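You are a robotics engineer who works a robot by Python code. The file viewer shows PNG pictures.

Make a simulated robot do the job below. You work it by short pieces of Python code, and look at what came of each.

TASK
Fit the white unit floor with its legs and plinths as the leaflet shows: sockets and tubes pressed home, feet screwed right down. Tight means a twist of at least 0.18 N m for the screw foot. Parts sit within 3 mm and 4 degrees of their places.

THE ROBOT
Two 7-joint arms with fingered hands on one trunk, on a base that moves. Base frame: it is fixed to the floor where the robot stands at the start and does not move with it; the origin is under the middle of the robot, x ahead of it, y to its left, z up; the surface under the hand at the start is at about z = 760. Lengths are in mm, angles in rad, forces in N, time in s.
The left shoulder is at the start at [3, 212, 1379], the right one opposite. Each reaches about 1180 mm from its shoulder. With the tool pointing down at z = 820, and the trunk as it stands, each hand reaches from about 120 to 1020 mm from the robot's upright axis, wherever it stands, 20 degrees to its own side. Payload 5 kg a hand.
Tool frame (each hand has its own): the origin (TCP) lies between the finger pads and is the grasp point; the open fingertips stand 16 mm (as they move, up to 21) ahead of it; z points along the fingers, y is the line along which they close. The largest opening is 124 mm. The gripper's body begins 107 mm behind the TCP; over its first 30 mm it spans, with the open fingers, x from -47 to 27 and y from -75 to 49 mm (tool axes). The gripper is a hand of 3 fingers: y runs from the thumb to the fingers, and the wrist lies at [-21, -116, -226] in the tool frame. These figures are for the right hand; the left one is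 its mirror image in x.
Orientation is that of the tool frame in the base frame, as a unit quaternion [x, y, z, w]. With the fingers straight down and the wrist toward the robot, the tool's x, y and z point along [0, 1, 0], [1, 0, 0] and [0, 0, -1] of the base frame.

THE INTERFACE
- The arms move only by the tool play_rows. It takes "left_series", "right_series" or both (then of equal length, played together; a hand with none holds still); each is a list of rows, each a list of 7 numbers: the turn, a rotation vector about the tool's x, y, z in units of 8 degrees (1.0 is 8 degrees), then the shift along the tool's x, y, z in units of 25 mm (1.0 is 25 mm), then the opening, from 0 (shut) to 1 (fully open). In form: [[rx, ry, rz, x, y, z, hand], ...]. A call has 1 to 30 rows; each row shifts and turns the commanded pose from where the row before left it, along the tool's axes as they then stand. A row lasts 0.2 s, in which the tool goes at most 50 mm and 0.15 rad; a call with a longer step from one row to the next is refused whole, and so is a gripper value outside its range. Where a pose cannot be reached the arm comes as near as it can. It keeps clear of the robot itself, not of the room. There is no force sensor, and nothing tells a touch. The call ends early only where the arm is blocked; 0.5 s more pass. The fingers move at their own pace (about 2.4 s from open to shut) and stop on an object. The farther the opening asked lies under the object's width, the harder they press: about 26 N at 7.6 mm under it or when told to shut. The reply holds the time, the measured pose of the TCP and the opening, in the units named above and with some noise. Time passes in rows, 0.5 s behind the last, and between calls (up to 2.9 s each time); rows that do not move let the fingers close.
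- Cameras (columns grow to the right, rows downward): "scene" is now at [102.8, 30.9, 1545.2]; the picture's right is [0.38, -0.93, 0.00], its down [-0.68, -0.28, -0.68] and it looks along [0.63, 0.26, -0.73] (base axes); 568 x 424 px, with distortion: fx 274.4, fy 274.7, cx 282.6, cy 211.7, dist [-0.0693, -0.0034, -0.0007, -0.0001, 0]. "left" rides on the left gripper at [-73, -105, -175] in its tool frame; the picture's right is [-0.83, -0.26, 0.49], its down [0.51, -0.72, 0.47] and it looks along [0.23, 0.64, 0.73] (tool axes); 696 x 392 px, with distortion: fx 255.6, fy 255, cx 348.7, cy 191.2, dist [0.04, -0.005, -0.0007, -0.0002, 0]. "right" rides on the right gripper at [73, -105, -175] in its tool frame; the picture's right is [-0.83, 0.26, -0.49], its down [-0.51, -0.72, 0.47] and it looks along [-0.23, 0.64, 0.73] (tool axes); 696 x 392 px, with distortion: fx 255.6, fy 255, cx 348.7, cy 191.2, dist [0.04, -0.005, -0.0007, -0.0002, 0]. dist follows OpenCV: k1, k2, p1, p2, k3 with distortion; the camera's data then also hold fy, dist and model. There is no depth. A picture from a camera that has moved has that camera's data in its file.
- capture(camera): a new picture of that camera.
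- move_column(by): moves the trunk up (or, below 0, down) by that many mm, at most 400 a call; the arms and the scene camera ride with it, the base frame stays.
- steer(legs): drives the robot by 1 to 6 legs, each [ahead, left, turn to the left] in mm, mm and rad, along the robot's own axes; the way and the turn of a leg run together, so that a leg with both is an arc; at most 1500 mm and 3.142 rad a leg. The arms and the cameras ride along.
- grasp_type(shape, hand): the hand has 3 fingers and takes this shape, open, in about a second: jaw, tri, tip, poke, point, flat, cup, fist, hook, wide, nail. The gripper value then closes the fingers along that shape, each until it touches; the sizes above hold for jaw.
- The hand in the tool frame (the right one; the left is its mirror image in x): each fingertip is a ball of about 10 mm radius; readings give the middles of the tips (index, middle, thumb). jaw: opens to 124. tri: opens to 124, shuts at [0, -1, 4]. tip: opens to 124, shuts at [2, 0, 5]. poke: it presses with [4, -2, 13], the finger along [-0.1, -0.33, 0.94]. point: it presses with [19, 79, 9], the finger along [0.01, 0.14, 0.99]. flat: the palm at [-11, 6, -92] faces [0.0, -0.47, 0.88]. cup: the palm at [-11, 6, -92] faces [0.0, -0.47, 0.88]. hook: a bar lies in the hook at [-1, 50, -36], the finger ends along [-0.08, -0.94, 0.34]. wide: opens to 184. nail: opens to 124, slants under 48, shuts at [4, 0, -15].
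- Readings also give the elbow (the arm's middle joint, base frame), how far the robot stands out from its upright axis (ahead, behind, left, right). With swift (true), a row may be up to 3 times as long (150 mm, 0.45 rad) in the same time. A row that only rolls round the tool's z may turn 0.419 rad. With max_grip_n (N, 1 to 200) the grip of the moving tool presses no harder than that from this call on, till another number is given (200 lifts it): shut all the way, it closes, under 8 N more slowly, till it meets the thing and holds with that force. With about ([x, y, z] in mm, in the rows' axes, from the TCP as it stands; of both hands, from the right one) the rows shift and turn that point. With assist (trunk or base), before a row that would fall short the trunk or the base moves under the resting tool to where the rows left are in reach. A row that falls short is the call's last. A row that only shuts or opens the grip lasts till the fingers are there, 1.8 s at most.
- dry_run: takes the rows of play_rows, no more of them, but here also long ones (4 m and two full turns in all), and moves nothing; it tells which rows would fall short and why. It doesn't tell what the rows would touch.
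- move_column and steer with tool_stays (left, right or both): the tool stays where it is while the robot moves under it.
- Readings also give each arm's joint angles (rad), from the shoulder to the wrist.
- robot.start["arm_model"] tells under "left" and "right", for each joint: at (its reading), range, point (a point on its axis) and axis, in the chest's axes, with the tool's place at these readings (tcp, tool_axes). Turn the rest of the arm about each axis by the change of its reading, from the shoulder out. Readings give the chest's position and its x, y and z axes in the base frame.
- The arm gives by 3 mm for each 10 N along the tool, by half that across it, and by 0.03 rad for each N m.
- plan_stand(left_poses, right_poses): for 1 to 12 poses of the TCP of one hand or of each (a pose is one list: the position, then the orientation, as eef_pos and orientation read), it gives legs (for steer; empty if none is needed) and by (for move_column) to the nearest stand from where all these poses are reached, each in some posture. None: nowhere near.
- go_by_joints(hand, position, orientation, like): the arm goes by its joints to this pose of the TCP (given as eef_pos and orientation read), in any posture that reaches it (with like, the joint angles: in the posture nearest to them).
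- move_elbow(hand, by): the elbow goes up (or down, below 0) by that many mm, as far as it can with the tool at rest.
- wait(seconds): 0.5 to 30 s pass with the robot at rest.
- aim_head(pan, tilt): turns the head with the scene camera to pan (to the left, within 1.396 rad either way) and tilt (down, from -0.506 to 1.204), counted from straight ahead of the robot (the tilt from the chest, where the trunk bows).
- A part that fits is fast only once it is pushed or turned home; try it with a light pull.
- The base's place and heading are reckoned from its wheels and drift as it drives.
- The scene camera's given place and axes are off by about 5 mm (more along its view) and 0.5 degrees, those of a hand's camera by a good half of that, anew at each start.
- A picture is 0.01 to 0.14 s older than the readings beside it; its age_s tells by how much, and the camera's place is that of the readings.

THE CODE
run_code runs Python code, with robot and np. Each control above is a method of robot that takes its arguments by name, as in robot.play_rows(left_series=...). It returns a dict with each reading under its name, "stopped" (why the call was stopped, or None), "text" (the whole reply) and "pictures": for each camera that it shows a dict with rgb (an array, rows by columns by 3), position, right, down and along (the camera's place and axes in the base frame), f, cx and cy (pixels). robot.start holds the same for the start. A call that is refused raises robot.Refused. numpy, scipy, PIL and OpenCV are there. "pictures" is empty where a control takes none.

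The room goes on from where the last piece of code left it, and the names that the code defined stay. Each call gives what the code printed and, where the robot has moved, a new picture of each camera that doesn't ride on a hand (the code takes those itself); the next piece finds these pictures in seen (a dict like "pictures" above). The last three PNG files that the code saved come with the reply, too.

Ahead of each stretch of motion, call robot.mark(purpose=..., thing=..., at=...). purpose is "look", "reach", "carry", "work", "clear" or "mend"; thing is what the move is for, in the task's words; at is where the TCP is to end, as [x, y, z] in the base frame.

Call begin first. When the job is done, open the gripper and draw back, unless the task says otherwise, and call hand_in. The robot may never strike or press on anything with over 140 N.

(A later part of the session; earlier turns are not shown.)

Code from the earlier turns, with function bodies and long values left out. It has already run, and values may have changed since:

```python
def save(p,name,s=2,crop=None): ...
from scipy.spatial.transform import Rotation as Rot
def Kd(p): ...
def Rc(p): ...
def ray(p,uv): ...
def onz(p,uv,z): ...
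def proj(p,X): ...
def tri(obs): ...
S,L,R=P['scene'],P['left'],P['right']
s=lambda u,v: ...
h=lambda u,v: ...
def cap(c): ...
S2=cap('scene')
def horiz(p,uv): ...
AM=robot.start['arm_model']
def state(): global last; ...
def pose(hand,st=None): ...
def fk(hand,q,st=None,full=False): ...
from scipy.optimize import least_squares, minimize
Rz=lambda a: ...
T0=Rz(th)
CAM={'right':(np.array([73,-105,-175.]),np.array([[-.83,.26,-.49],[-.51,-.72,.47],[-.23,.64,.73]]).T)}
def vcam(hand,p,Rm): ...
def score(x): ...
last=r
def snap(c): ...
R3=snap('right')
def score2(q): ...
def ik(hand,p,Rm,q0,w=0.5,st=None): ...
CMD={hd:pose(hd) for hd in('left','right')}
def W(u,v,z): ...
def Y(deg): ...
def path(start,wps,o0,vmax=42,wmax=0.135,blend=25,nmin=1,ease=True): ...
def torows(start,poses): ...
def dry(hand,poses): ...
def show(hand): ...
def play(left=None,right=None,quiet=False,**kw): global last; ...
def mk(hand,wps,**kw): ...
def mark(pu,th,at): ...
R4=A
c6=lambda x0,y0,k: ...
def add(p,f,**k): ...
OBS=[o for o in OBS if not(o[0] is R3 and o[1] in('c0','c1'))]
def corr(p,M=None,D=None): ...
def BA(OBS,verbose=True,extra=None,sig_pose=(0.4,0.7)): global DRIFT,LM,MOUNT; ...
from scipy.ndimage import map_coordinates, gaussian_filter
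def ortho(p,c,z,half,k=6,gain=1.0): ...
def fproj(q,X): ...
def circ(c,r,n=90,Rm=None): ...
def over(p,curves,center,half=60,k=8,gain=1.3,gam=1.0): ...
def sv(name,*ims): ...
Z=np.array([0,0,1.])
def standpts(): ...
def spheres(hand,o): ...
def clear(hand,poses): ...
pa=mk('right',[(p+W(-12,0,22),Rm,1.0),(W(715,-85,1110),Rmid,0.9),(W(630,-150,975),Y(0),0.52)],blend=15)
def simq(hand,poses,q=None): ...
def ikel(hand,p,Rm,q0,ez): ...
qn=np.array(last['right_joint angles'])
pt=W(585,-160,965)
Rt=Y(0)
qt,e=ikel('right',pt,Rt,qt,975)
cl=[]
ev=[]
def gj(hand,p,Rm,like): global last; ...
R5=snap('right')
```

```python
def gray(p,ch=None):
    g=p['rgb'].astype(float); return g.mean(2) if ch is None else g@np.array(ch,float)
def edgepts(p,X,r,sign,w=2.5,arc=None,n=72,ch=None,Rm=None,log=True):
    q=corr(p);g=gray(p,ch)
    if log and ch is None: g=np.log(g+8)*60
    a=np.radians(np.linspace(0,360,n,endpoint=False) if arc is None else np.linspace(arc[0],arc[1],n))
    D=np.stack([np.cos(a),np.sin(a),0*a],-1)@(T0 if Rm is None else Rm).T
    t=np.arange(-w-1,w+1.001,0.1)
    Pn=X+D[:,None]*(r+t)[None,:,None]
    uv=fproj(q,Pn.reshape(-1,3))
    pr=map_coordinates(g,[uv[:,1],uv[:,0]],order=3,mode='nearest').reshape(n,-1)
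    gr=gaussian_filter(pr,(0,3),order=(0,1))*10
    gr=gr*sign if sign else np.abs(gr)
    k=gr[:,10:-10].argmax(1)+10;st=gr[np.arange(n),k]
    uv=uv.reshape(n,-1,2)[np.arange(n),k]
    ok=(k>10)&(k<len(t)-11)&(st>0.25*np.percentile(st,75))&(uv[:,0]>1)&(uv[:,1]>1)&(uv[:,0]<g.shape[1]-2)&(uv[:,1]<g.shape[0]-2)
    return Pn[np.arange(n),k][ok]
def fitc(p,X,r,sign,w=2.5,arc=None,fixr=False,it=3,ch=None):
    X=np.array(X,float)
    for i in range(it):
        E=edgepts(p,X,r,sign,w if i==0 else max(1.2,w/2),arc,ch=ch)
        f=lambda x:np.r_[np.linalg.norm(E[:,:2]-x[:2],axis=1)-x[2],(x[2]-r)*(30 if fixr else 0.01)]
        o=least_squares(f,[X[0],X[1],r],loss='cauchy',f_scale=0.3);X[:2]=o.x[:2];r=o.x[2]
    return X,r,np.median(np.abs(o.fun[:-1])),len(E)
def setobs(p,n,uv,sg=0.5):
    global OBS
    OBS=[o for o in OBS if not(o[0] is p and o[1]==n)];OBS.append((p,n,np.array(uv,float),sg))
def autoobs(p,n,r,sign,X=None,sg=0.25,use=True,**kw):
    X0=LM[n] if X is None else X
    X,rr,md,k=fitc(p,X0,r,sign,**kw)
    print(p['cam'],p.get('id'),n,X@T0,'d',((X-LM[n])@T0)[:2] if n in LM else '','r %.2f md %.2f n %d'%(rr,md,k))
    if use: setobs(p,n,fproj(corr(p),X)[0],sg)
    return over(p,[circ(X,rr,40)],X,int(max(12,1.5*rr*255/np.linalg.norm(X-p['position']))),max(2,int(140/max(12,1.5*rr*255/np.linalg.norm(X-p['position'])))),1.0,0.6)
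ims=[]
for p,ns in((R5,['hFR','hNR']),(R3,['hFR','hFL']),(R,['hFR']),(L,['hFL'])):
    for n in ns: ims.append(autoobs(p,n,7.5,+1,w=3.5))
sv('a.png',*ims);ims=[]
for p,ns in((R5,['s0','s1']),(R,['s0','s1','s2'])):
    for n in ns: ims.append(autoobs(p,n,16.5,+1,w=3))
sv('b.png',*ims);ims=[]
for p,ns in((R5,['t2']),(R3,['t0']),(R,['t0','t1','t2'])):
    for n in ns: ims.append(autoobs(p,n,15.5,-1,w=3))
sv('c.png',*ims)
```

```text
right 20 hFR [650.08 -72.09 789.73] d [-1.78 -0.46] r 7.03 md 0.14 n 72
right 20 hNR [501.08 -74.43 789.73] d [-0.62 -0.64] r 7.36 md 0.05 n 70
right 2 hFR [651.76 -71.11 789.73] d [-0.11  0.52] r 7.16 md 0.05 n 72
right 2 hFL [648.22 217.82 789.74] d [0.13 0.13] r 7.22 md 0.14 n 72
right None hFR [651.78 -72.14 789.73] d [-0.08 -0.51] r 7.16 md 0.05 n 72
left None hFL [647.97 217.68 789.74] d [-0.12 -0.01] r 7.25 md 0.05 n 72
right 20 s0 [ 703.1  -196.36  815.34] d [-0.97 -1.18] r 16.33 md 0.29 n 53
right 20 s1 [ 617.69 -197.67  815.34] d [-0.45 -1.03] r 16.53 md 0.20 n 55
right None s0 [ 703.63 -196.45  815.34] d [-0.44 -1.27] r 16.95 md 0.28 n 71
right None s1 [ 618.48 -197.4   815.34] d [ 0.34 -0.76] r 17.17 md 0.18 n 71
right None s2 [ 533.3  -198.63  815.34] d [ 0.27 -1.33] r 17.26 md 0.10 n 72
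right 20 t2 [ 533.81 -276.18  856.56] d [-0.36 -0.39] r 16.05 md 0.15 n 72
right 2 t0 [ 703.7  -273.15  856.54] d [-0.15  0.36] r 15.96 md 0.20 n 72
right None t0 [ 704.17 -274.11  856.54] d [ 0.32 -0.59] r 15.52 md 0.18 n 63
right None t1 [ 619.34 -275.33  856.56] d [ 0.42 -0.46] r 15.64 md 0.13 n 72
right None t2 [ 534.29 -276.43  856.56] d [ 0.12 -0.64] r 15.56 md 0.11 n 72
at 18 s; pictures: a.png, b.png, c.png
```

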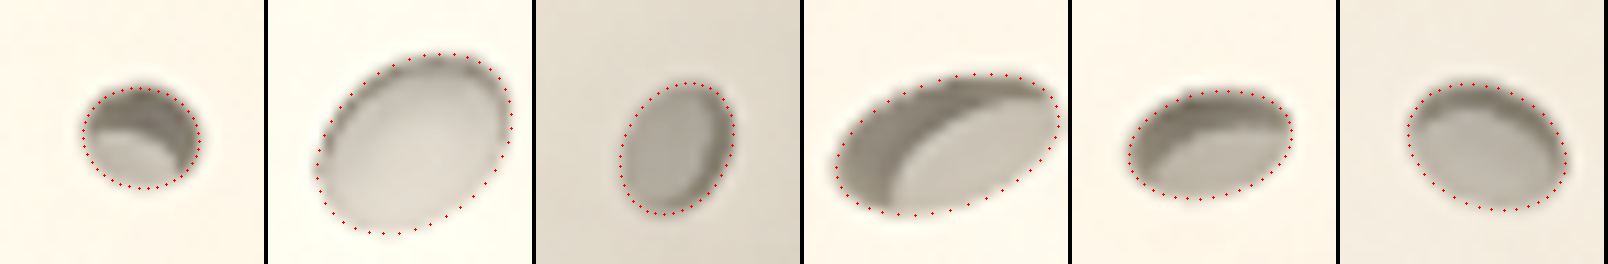

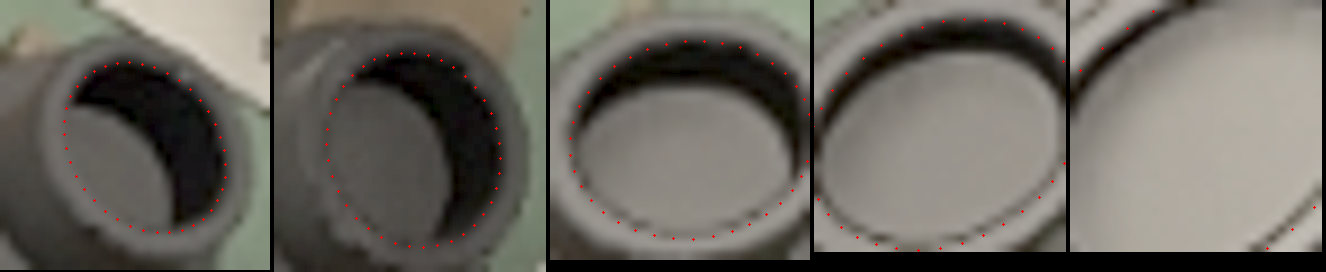

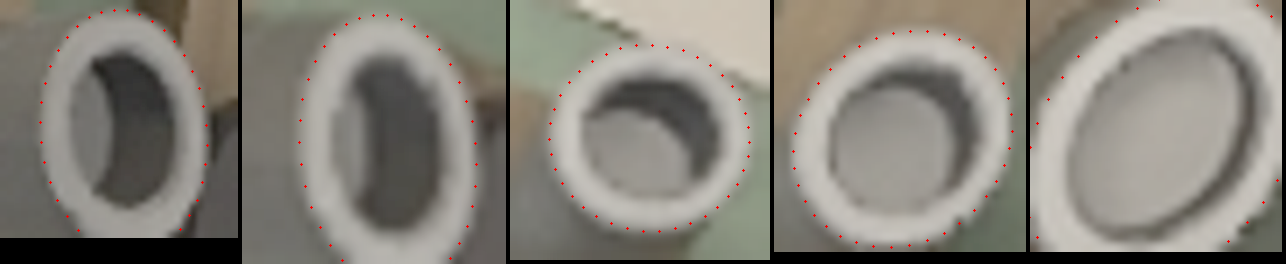

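```python
add(R5,h,cFR=(607,386),bNL=(358,211),c1=(272,68),stR=(1038,279),cFL=(25,60))
OBS=[o for o in OBS if not(o[0] is R4 and o[1]=='c1')]
BA(OBS)
def simpath(hand,poses):
    sm=simq(hand,poses); 
    print('sim: elbow v',sm[:,1].min().round(),sm[:,1].max().round(),'z',sm[:,2].min().round(),sm[:,2].max().round(),'end elbow',sm[-1,:3].round(),'q',sm[-1,3:10],'err',sm[:,10].max().round(1),'stand',clear(hand,poses).min())
    return sm
def go(hand,wps,check=True,**kw):
    pk={k:kw.pop(k) for k in list(kw) if k in('max_grip_n','quiet')}
    pa=mk(hand,wps,**kw)
    if check:
        sm=simpath(hand,pa)
        assert sm[:,10].max()<2,'reach'
        assert hand=='left' or sm[:,1].min()>-372,'elbow'
        assert clear(hand,pa).min()>0,'stand'
    return play(**{hand:pa},**pk)
def tcp_for(obj,Rm,off): return np.array(obj)-Rm@np.array(off,float)
g=tcp_for(LM['s1'],Y(0),[-3,0,0])
simpath('right',mk('right',[(g+40*Z,Y(0),0.5),(g-8*Z,Y(0),0.5)]))
```

```text
scene [ 2.96  1.98 -4.23 -4.99  4.09 -7.92] +- [2.72 3.16 2.44 3.32 2.75 2.27]
left [-2.82  0.24  3.98 -2.07 -5.   -0.03] +- [2.01 1.88 2.08 3.29 3.61 2.69]
right [ 0.36  2.54 -3.68 -2.7   4.36 -1.35] +- [1.67 1.35 1.68 2.2  2.11 2.04]
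drift [-0.41 -5.86  2.43] cost 30.542423718504246
bNL [764.37 105.48 774.57] +- [0.94 1.32 2.25]
bNR [ 756.98 -312.83  774.57] +- [1.31 1.48 2.26]
c0 [727.79 387.17 785.09] +- [1.21 1.69 2.3 ]
c1 [837.23 220.53 785.07] +- [1.2  1.52 2.3 ]
c2 [909.89 337.7  785.11] +- [1.47 1.77 2.3 ]
cFL [722.86 274.27 788.85] +- [1.02 1.55 2.12]
cFR [ 727.94 -125.83  788.85] +- [0.97 1.19 2.12]
f0 [ 705.59 -350.89  803.11] +- [1.79 1.61 3.27]
f1 [ 620.34 -351.91  803.12] +- [1.51 1.58 3.27]
f2 [ 535.09 -353.25  803.11] +- [2.11 2.04 3.27]
f3 [ 449.61 -354.2   803.11] +- [1.97 2.09 3.27]
hFL [647.98 219.05 788.85] +- [0.87 1.35 2.12]
hFR [651.61 -71.14 788.85] +- [0.8  1.1  2.12]
hNL [498.71 217.4  788.85] +- [1.27 1.54 2.12]
hNR [501.49 -73.31 788.85] +- [0.93 1.17 2.12]
s0 [ 703.48 -195.85  815.96] +- [1.05 1.14 2.26]
s1 [ 617.99 -196.92  815.96] +- [1.   1.13 2.26]
s2 [ 532.8  -197.96  815.95] +- [1.01 1.2  2.26]
s3 [ 449.11 -198.55  815.96] +- [1.62 1.59 2.26]
stL [ 803.03  103.57 1038.27] +- [2.55 1.69 3.29]
stR [ 796.7  -314.48 1036.27] +- [1.25 1.26 2.02]
t0 [ 703.5  -273.56  856.75] +- [1.11 1.21 2.22]
t1 [ 618.75 -274.95  856.77] +- [1.15 1.21 2.22]
t2 [ 533.73 -275.85  856.78] +- [1.14 1.24 2.22]
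t3 [ 449.31 -277.6   856.77] +- [1.56 1.56 2.22]
scene None rms 0.41 []
scene None rms 0.51 []
scene 19 rms 0.43 []
scene 0 rms 0.28 []
right None rms 0.35 []
left None rms 0.35 []
left 1 rms 0.13 []
right 2 rms 0.62 []
right 3 rms 0.45 []
right 20 rms 0.71 []
sim: elbow v -277.0 -253.0 z 960.0 975.0 end elbow [  67. -253.  960.] q [ 0.02  0.51  0.06  1.92  0.44 -1.17  0.14] err 0.0 stand 91.0
at 18 s; pictures: none, as the robot has not moved
```

```python
mark("reach","socket",g-3*Z)
go('right',[(g+55*Z,Y(0),0.485),(g+22*Z,Y(0),0.485)],vmax=30)
R6=snap('right');print(last['right_fingertips'])
def tips(hand,st=None):
    st=st or last;p,Rm=pose(hand,st);return np.array(st[hand+'_fingertips'])@Rm.T+p
def ball(p,c,r=10):
    v=c-corr(p)['position'];v/=np.linalg.norm(v);a=np.cross(v,Z);a/=np.linalg.norm(a);return circ(c,r,40,np.array([a,np.cross(v,a),v]).T)
def sockc(c): return [circ(c,21),circ(c,16.5),circ(c-20*Z,28),circ(c-20*Z,21)]
sv('a.png',over(R6,sockc(LM['s1'])+[np.vstack([ball(R6,c) for c in tips('right')])],LM['s1']+15*Z,75,7,1.2,0.55))
save(R6,'b.png',2)
```

```text
sim: elbow v -278.0 -260.0 z 964.0 975.0 end elbow [  73. -260.  964.] q [ 0.04  0.52  0.07  1.97  0.46 -1.23  0.15] err 0.0 stand 99.0
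right t 19.4 tcp [ 619.09 -193.16  838.6 ] err [1.1  0.76 0.64] rot [-0.08  0.09 -0.19] w 56.5 
   elbow [  72.47 -261.13  962.6 ] q [0.037, 0.529, 0.065, 1.969, 0.459, -1.227, 0.157] chest [28.2, 197.4, 1380.6]  
[[7.9, 37.0, 5.2], [-15.4, 39.1, 3.8], [1.0, -36.7, 4.2]]
at 19 s; pictures: scene, a.png, b.png
```

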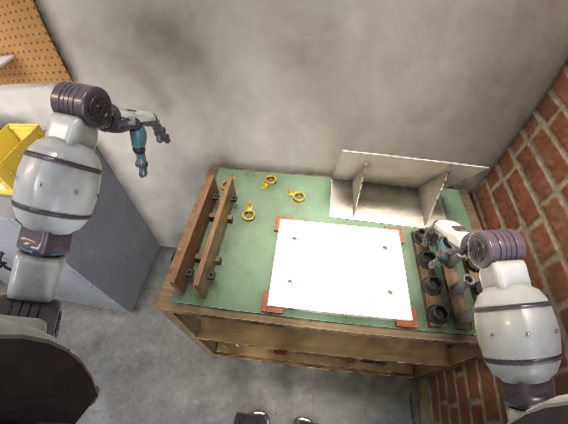

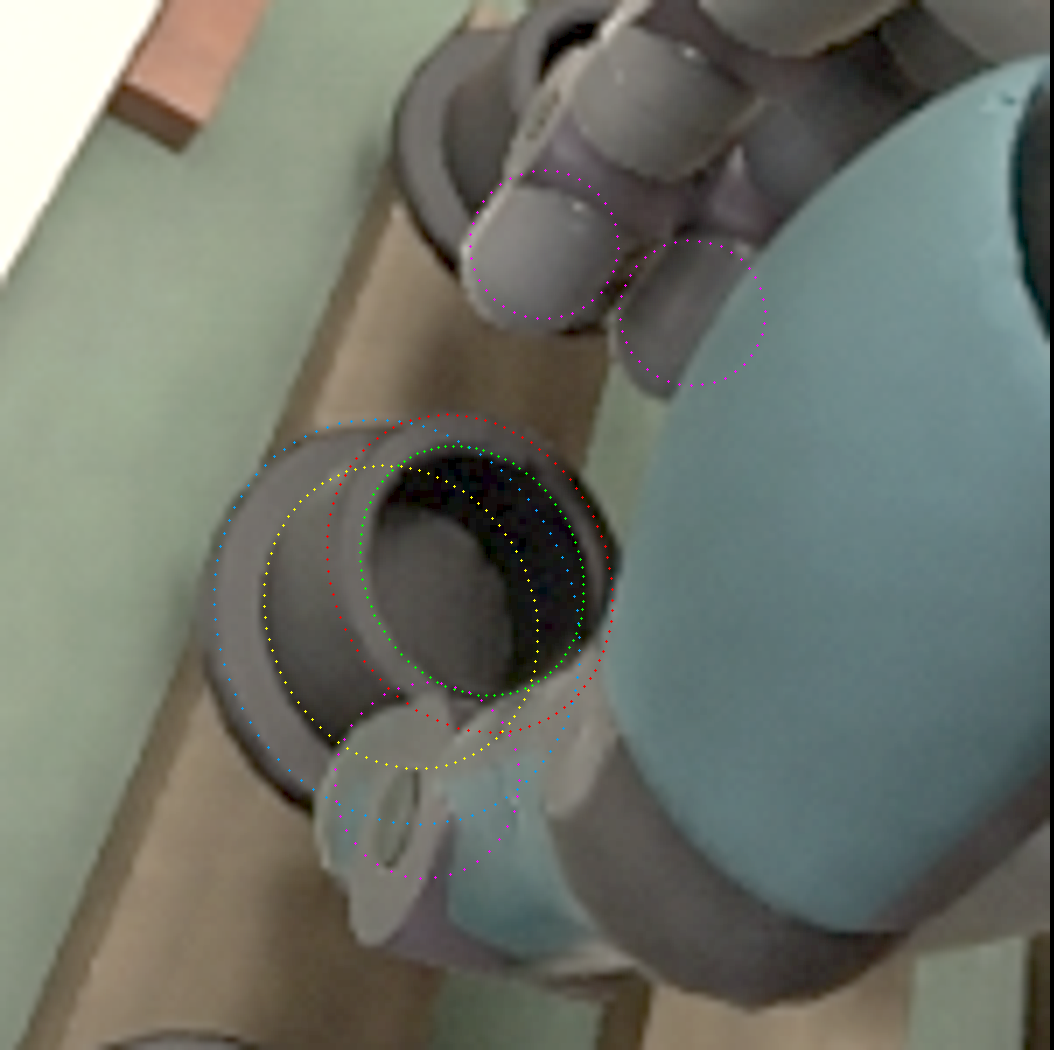

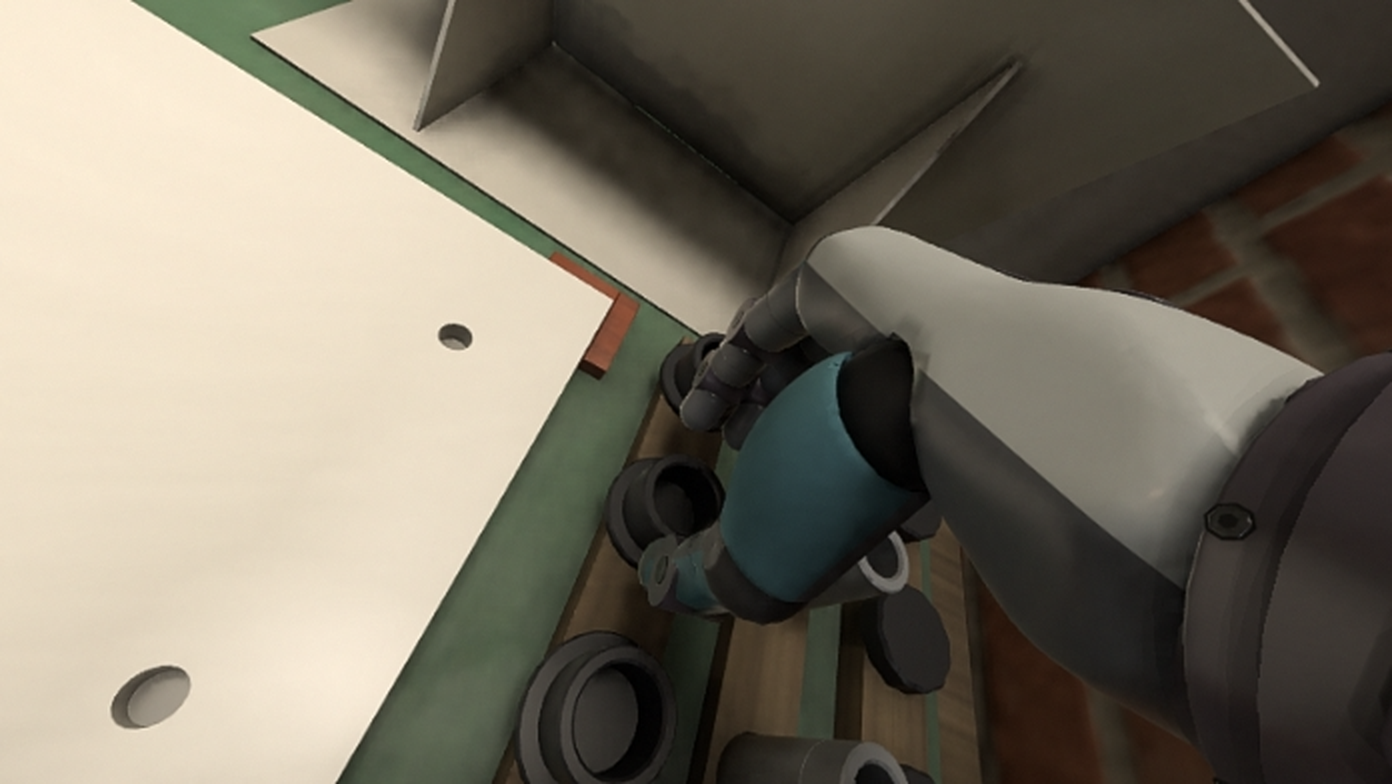

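```python
ims=[autoobs(R6,n,7.3,+1,w=3) for n in('hFR','hNR')]
add(R6,h,cFR=(614,300),bNL=(251,37),stR=(1318,85))
ims.append(autoobs(R6,'s2',16.3,+1,w=2.5,use=False))
BA(OBS)
def sockc(c,Rm=None):
    a=Z if Rm is None else Rm[:,2]
    return [circ(c,20.3,Rm=Rm),circ(c,16.3,Rm=Rm),circ(c-20*a,28.5,Rm=Rm),circ(c-20*a,20.3,Rm=Rm),circ(c-24*a,28.5,Rm=Rm),circ(c-20*a,16.3,Rm=Rm)]
sv('a.png',over(R6,sockc(LM['s1']),LM['s1']-10*Z,40,10,1.6,0.55),over(R6,sockc(LM['s2']),LM['s2']-10*Z,50,8,1.6,0.55))
sv('b.png',over(R5,sockc(LM['s1']),LM['s1']-10*Z,28,14,1.6,0.55),over(R,sockc(LM['s1']),LM['s1']-10*Z,28,14,1.3,0.55))
```

```text
right 21 hFR [650.53 -72.41 788.85] d [-1.08 -1.27] r 7.17 md 0.10 n 72
right 21 hNR [500.8  -74.65 788.85] d [-0.69 -1.34] r 7.36 md 0.01 n 72
right 21 s2 [ 532.15 -198.88  815.95] d [-0.65 -0.93] r 16.72 md 0.15 n 63
scene [ 2.06  1.53 -5.58 -5.73  4.11 -8.3 ] +- [2.64 3.14 2.34 3.3  2.72 2.22]
left [-3.47  0.79  4.2  -2.67 -5.84  0.33] +- [2.04 1.87 2.11 3.33 3.76 2.66]
right [ 0.25  1.79 -4.09 -3.61  4.3  -1.9 ] +- [1.65 1.18 1.58 1.84 1.85 1.97]
drift [-0.45 -6.65  2.68] cost 34.111719861900404
bNL [764.53 106.06 773.2 ] +- [0.91 1.28 2.14]
bNR [ 757.49 -313.71  773.21] +- [1.23 1.41 2.15]
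c0 [727.92 388.2  783.97] +- [1.21 1.57 2.27]
c1 [837.67 221.3  783.95] +- [1.2  1.45 2.27]
c2 [910.41 338.73 783.99] +- [1.46 1.66 2.27]
cFL [722.86 274.93 788.22] +- [1.02 1.46 2.08]
cFR [ 728.15 -125.85  788.22] +- [0.89 1.15 2.08]
f0 [ 705.77 -351.53  802.61] +- [1.74 1.56 3.25]
f1 [ 620.36 -352.61  802.61] +- [1.44 1.53 3.25]
f2 [ 534.97 -354.04  802.61] +- [2.06 1.99 3.26]
f3 [ 449.31 -355.06  802.61] +- [1.91 2.03 3.26]
hFL [647.87 219.71 788.22] +- [0.86 1.27 2.08]
hFR [651.62 -71.2  788.23] +- [0.74 1.09 2.08]
hNL [498.17 217.98 788.23] +- [1.22 1.48 2.08]
hNR [501.11 -73.42 788.22] +- [0.83 1.13 2.08]
s0 [ 703.63 -196.14  815.48] +- [0.99 1.13 2.25]
s1 [ 617.97 -197.23  815.48] +- [0.92 1.11 2.25]
s2 [ 532.58 -198.3   815.46] +- [0.92 1.17 2.25]
s3 [ 448.74 -199.01  815.47] +- [1.55 1.56 2.25]
stL [ 803.62  104.2  1037.97] +- [2.46 1.66 3.28]
stR [ 797.18 -315.01 1036.18] +- [1.17 1.21 2.04]
t0 [ 703.65 -273.97  856.47] +- [1.04 1.19 2.21]
t1 [ 618.76 -275.41  856.49] +- [1.06 1.17 2.22]
t2 [ 533.57 -276.37  856.5 ] +- [1.03 1.2  2.21]
t3 [ 448.96 -278.16  856.49] +- [1.48 1.51 2.22]
scene None rms 0.41 []
scene None rms 0.54 []
scene 19 rms 0.42 []
scene 0 rms 0.29 []
right None rms 0.35 []
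left None rms 0.37 []
left 1 rms 0.15 []
right 2 rms 0.63 []
right 3 rms 0.44 []
right 20 rms 0.72 []
right 21 rms 0.42 []
at 19 s; pictures: a.png, b.png
```

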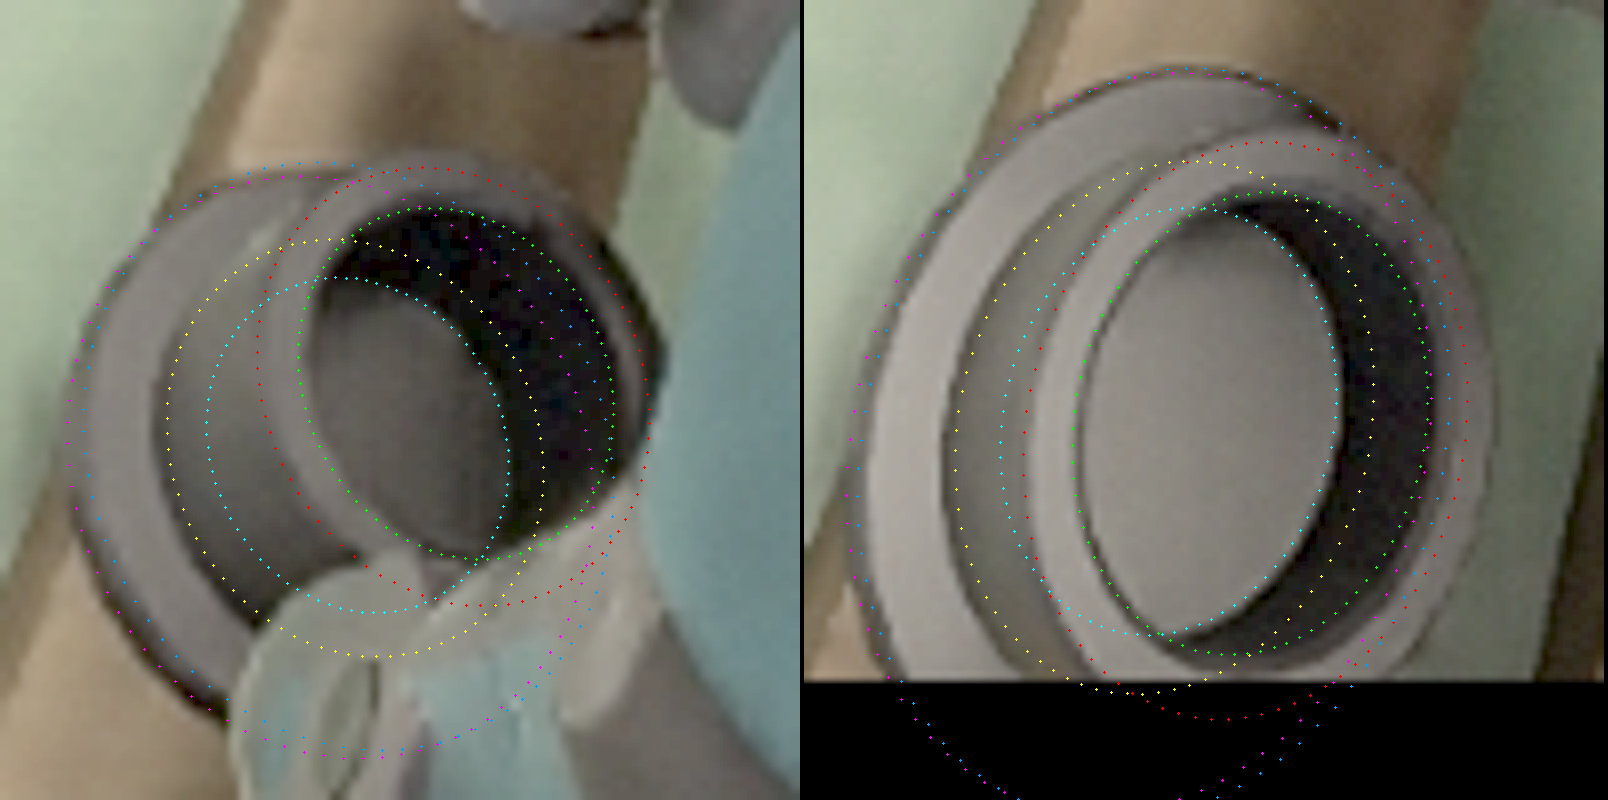

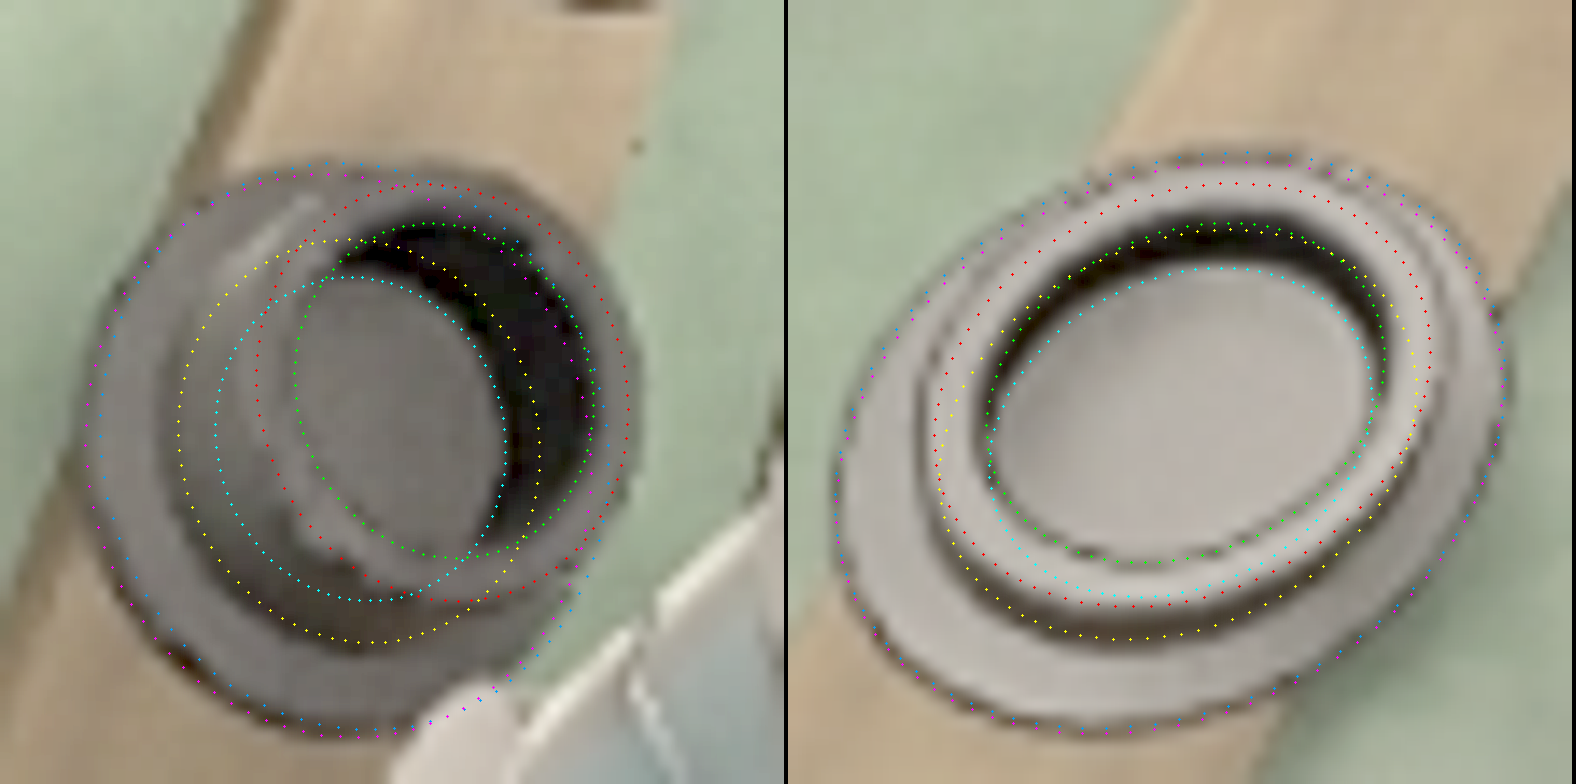

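```python
def sockc(c,Rm=None):
    a=Z if Rm is None else Rm[:,2]
    return [circ(c,21.5,Rm=Rm),circ(c,16.4,Rm=Rm),circ(c-20*a,28,Rm=Rm),circ(c-20*a,21.5,Rm=Rm),circ(c-25*a,28,Rm=Rm),circ(c-20*a,16.4,Rm=Rm)]
g=tcp_for(LM['s1']+W(-0.3,-0.7,0),Y(0),[-3,0,-3.0])
pa=mk('right',[(g,Y(0),0.485)],vmax=14)
pa+=[(g,Y(0),0.0)]
play(right=pa)
print(last['right_fingertips'])
R7=snap('right')
sv('a.png',over(R7,sockc(LM['s1']),LM['s1']-10*Z,60,8,1.6,0.55))
```

```text
right t 22.1 tcp [ 616.58 -194.9   812.8 ] err [-1.08  0.03  0.32] rot [-0.09 -0.08 -0.19] w 34.4 
   elbow [  67.49 -256.07  962.2 ] q [0.023, 0.515, 0.056, 1.929, 0.447, -1.173, 0.143] chest [28.3, 197.3, 1380.6]  
[[9.2, 26.1, 5.2], [-16.7, 27.7, 4.0], [1.1, -27.8, 2.8]]
at 22 s; pictures: scene, a.png
```

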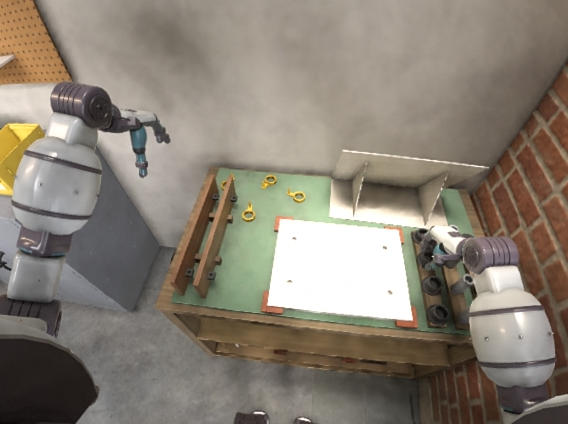

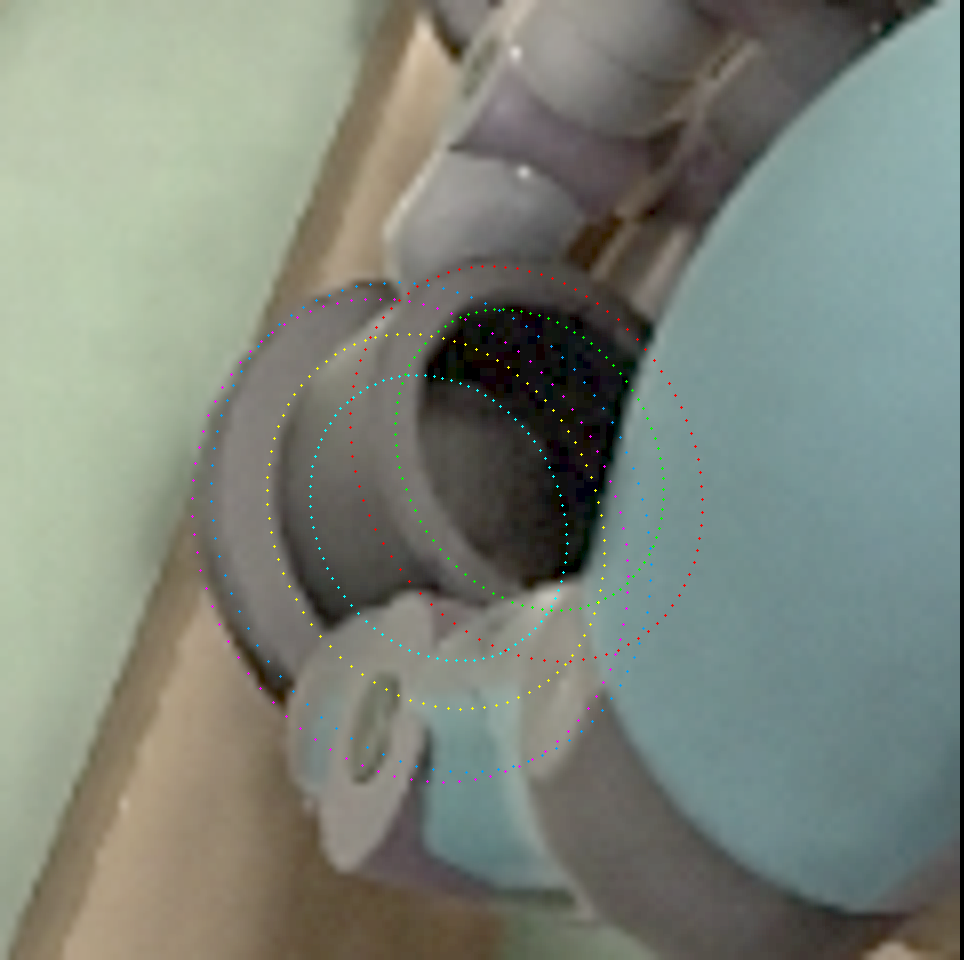

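```python
def tipcircle(st,hand):
    t=np.array(st[hand+'_fingertips'])[:,:2];A_=2*(t[1:]-t[0]);b=(t[1:]**2).sum(1)-(t[0]**2).sum();c=np.linalg.solve(A_,b);return c,np.linalg.norm(t[0]-c)
print(tipcircle(last,'right'))
p,Rm=pose('right');print('model offset',Rm.T@(LM['s1']-p))
H=LM['hFR'];tgt=tcp_for(H+25*Z,Y(0),[-4.5,0.5,-3])
mark("carry","socket",tgt)
go('right',[(g+32*Z,Y(0),0),(tgt+W(0,-42,30),Y(0),0)],vmax=22,blend=10)
R8=snap('right');print(last['right_fingertips'],tipcircle(last,'right'))
p,Rm=pose('right');c=p+Rm@[-4.5,0.5,-3]
sv('a.png',over(R8,sockc(c)+[circ(H,7.3)],c-20*Z+W(0,15,0),70,8,1.6,0.55))
```

```text
(array([-5.37,  0.73]), np.float64(29.25410635939314))
model offset [-2.33  1.4  -2.67]
sim: elbow v -263.0 -214.0 z 943.0 965.0 end elbow [ 118. -214.  943.] q [ 0.15  0.43 -0.07  1.96  0.31 -1.3   0.23] err 0.0 stand 108.0
right t 24.0 tcp [ 651.19 -108.62  839.9 ] err [ 0.06  0.07 -0.33] rot [-0.08  0.09 -0.19] w 34.4 
   elbow [ 118.58 -209.8   943.  ] q [0.145, 0.422, -0.068, 1.965, 0.307, -1.3, 0.229] chest [28.5, 197.3, 1380.5]  
[[9.2, 26.1, 5.2], [-16.7, 27.7, 4.0], [1.1, -27.8, 2.8]] (array([-5.37,  0.73]), np.float64(29.25410635939314))
at 24 s; pictures: scene, a.png
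```

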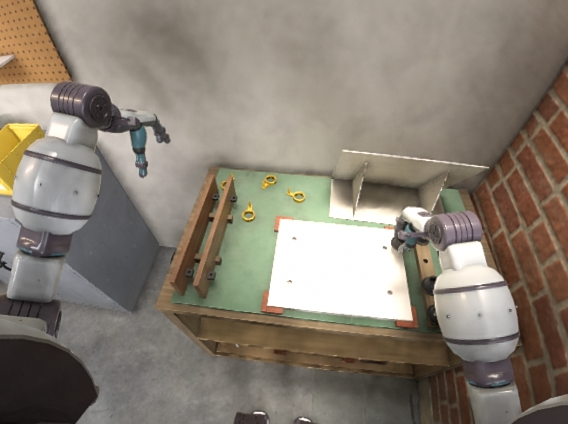

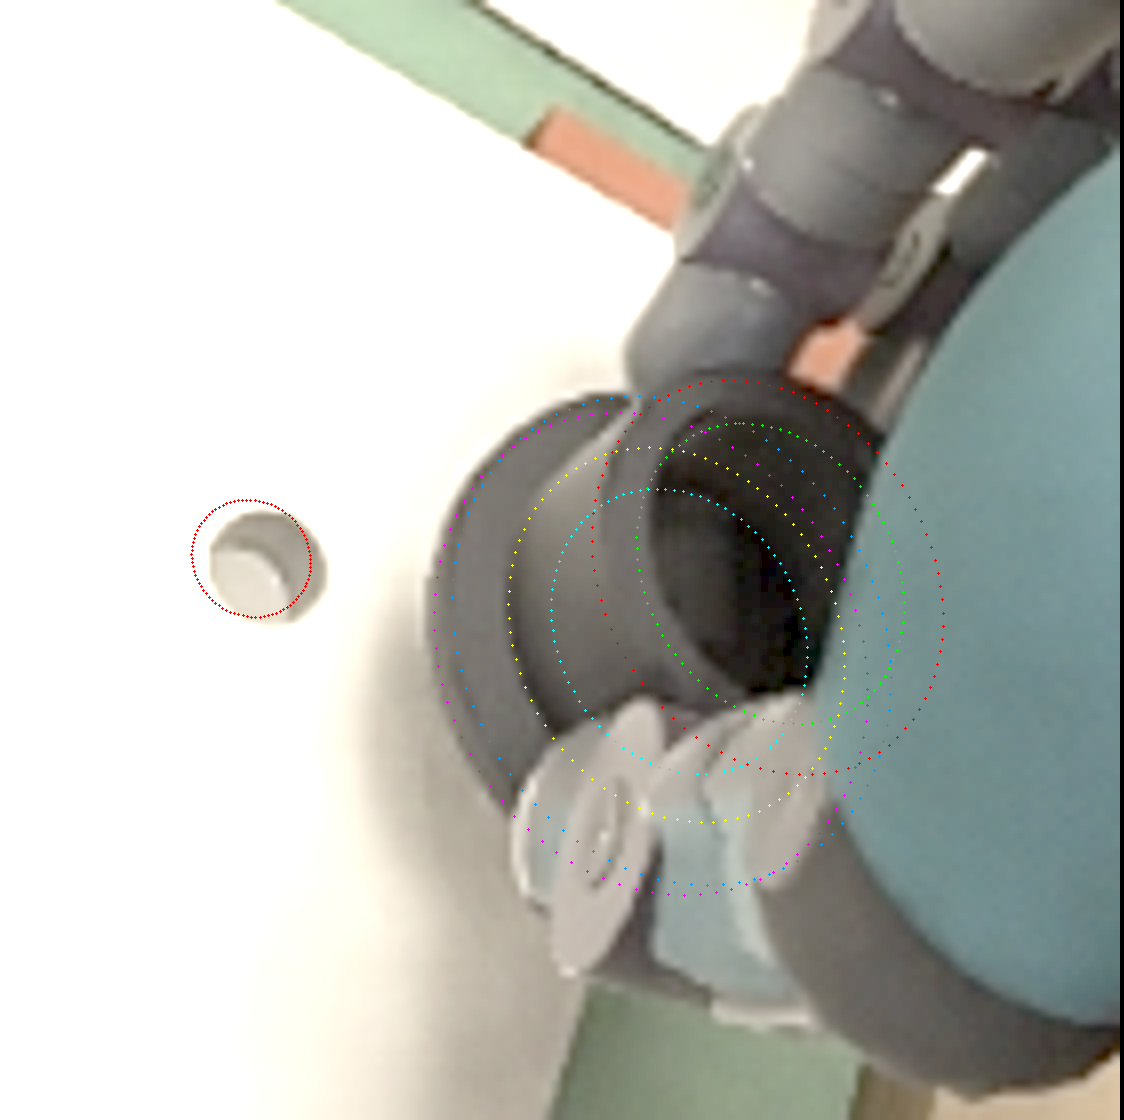

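```python
R9=snap('right')
print(R8['position'],R9['position'],R8['age_s'],R9['age_s'],(R9['along']-R8['along'])*1000,(R9['right']-R8['right'])*1000)
for p in (R5,R6,R7,R8,R9):
    a,b=pose('right',p['st']);print(b.T@(p['position']-a),np.degrees(Rot.from_matrix(CAM['right'][1].T@b.T@Rc(p)).as_rotvec()))
for p in (R5,R6,R7,R8,R9):
    for n in('hFR','hNR'):
        try: autoobs(p,n,7.3,+1,w=4,use=p is not R8)
        except Exception as e: print(n,'no')
save(R9,'a.png',2);save(R7,'b.png',2)
```

```text
[ 546.8   22.9 1015.1] [ 546.8   22.9 1015.1] 0.03 0.03 [0. 0. 0.] [0. 0. 0.]
[  73.2  -104.56 -175.55] [-0.11 -0.23 -0.24]
[  72.72 -106.92 -173.54] [ 0.04 -0.14 -0.2 ]
[  72.85 -104.1  -175.05] [-0.12 -0.25 -0.1 ]
[  71.87 -105.6  -175.14] [-0.05 -0.17 -0.06]
[  71.87 -105.6  -175.14] [-0.05 -0.17 -0.06]
right 20 hFR [651.36 -70.69 788.23] d [-0.26  0.5 ] r 7.09 md 0.10 n 72
right 20 hNR [501.09 -72.92 788.22] d [-0.02  0.49] r 7.42 md 0.01 n 71
right 21 hFR [651.26 -71.74 788.23] d [-0.37 -0.55] r 7.20 md 0.10 n 72
right 21 hNR [500.8  -73.94 788.22] d [-0.31 -0.53] r 7.40 md 0.01 n 72
right 22 hFR [652.72 -71.44 788.23] d [ 1.1  -0.25] r 7.25 md 0.10 n 72
right 22 hNR [501.46 -73.5  788.22] d [ 0.36 -0.08] r 7.46 md 0.01 n 72
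right 23 hFR [651.43 -73.38 788.23] d [-0.2  -2.18] r 7.27 md 0.09 n 72
numpy/_core/fromnumeric.py:3860: RuntimeWarning: Mean of empty slice.
  return _methods._mean(a, axis=axis, dtype=dtype,
numpy/_core/_methods.py:144: RuntimeWarning: invalid value encountered in scalar divide
  ret = ret.dtype.type(ret / rcount)
right 23 hNR [501.11 -73.42 788.22] d [0. 0.] r 7.30 md nan n 0
right 24 hFR [651.41 -73.38 788.23] d [-0.21 -2.18] r 7.27 md 0.10 n 72
right 24 hNR [501.11 -73.42 788.22] d [0. 0.] r 7.30 md nan n 0
at 24 s; pictures: a.png, b.png
```

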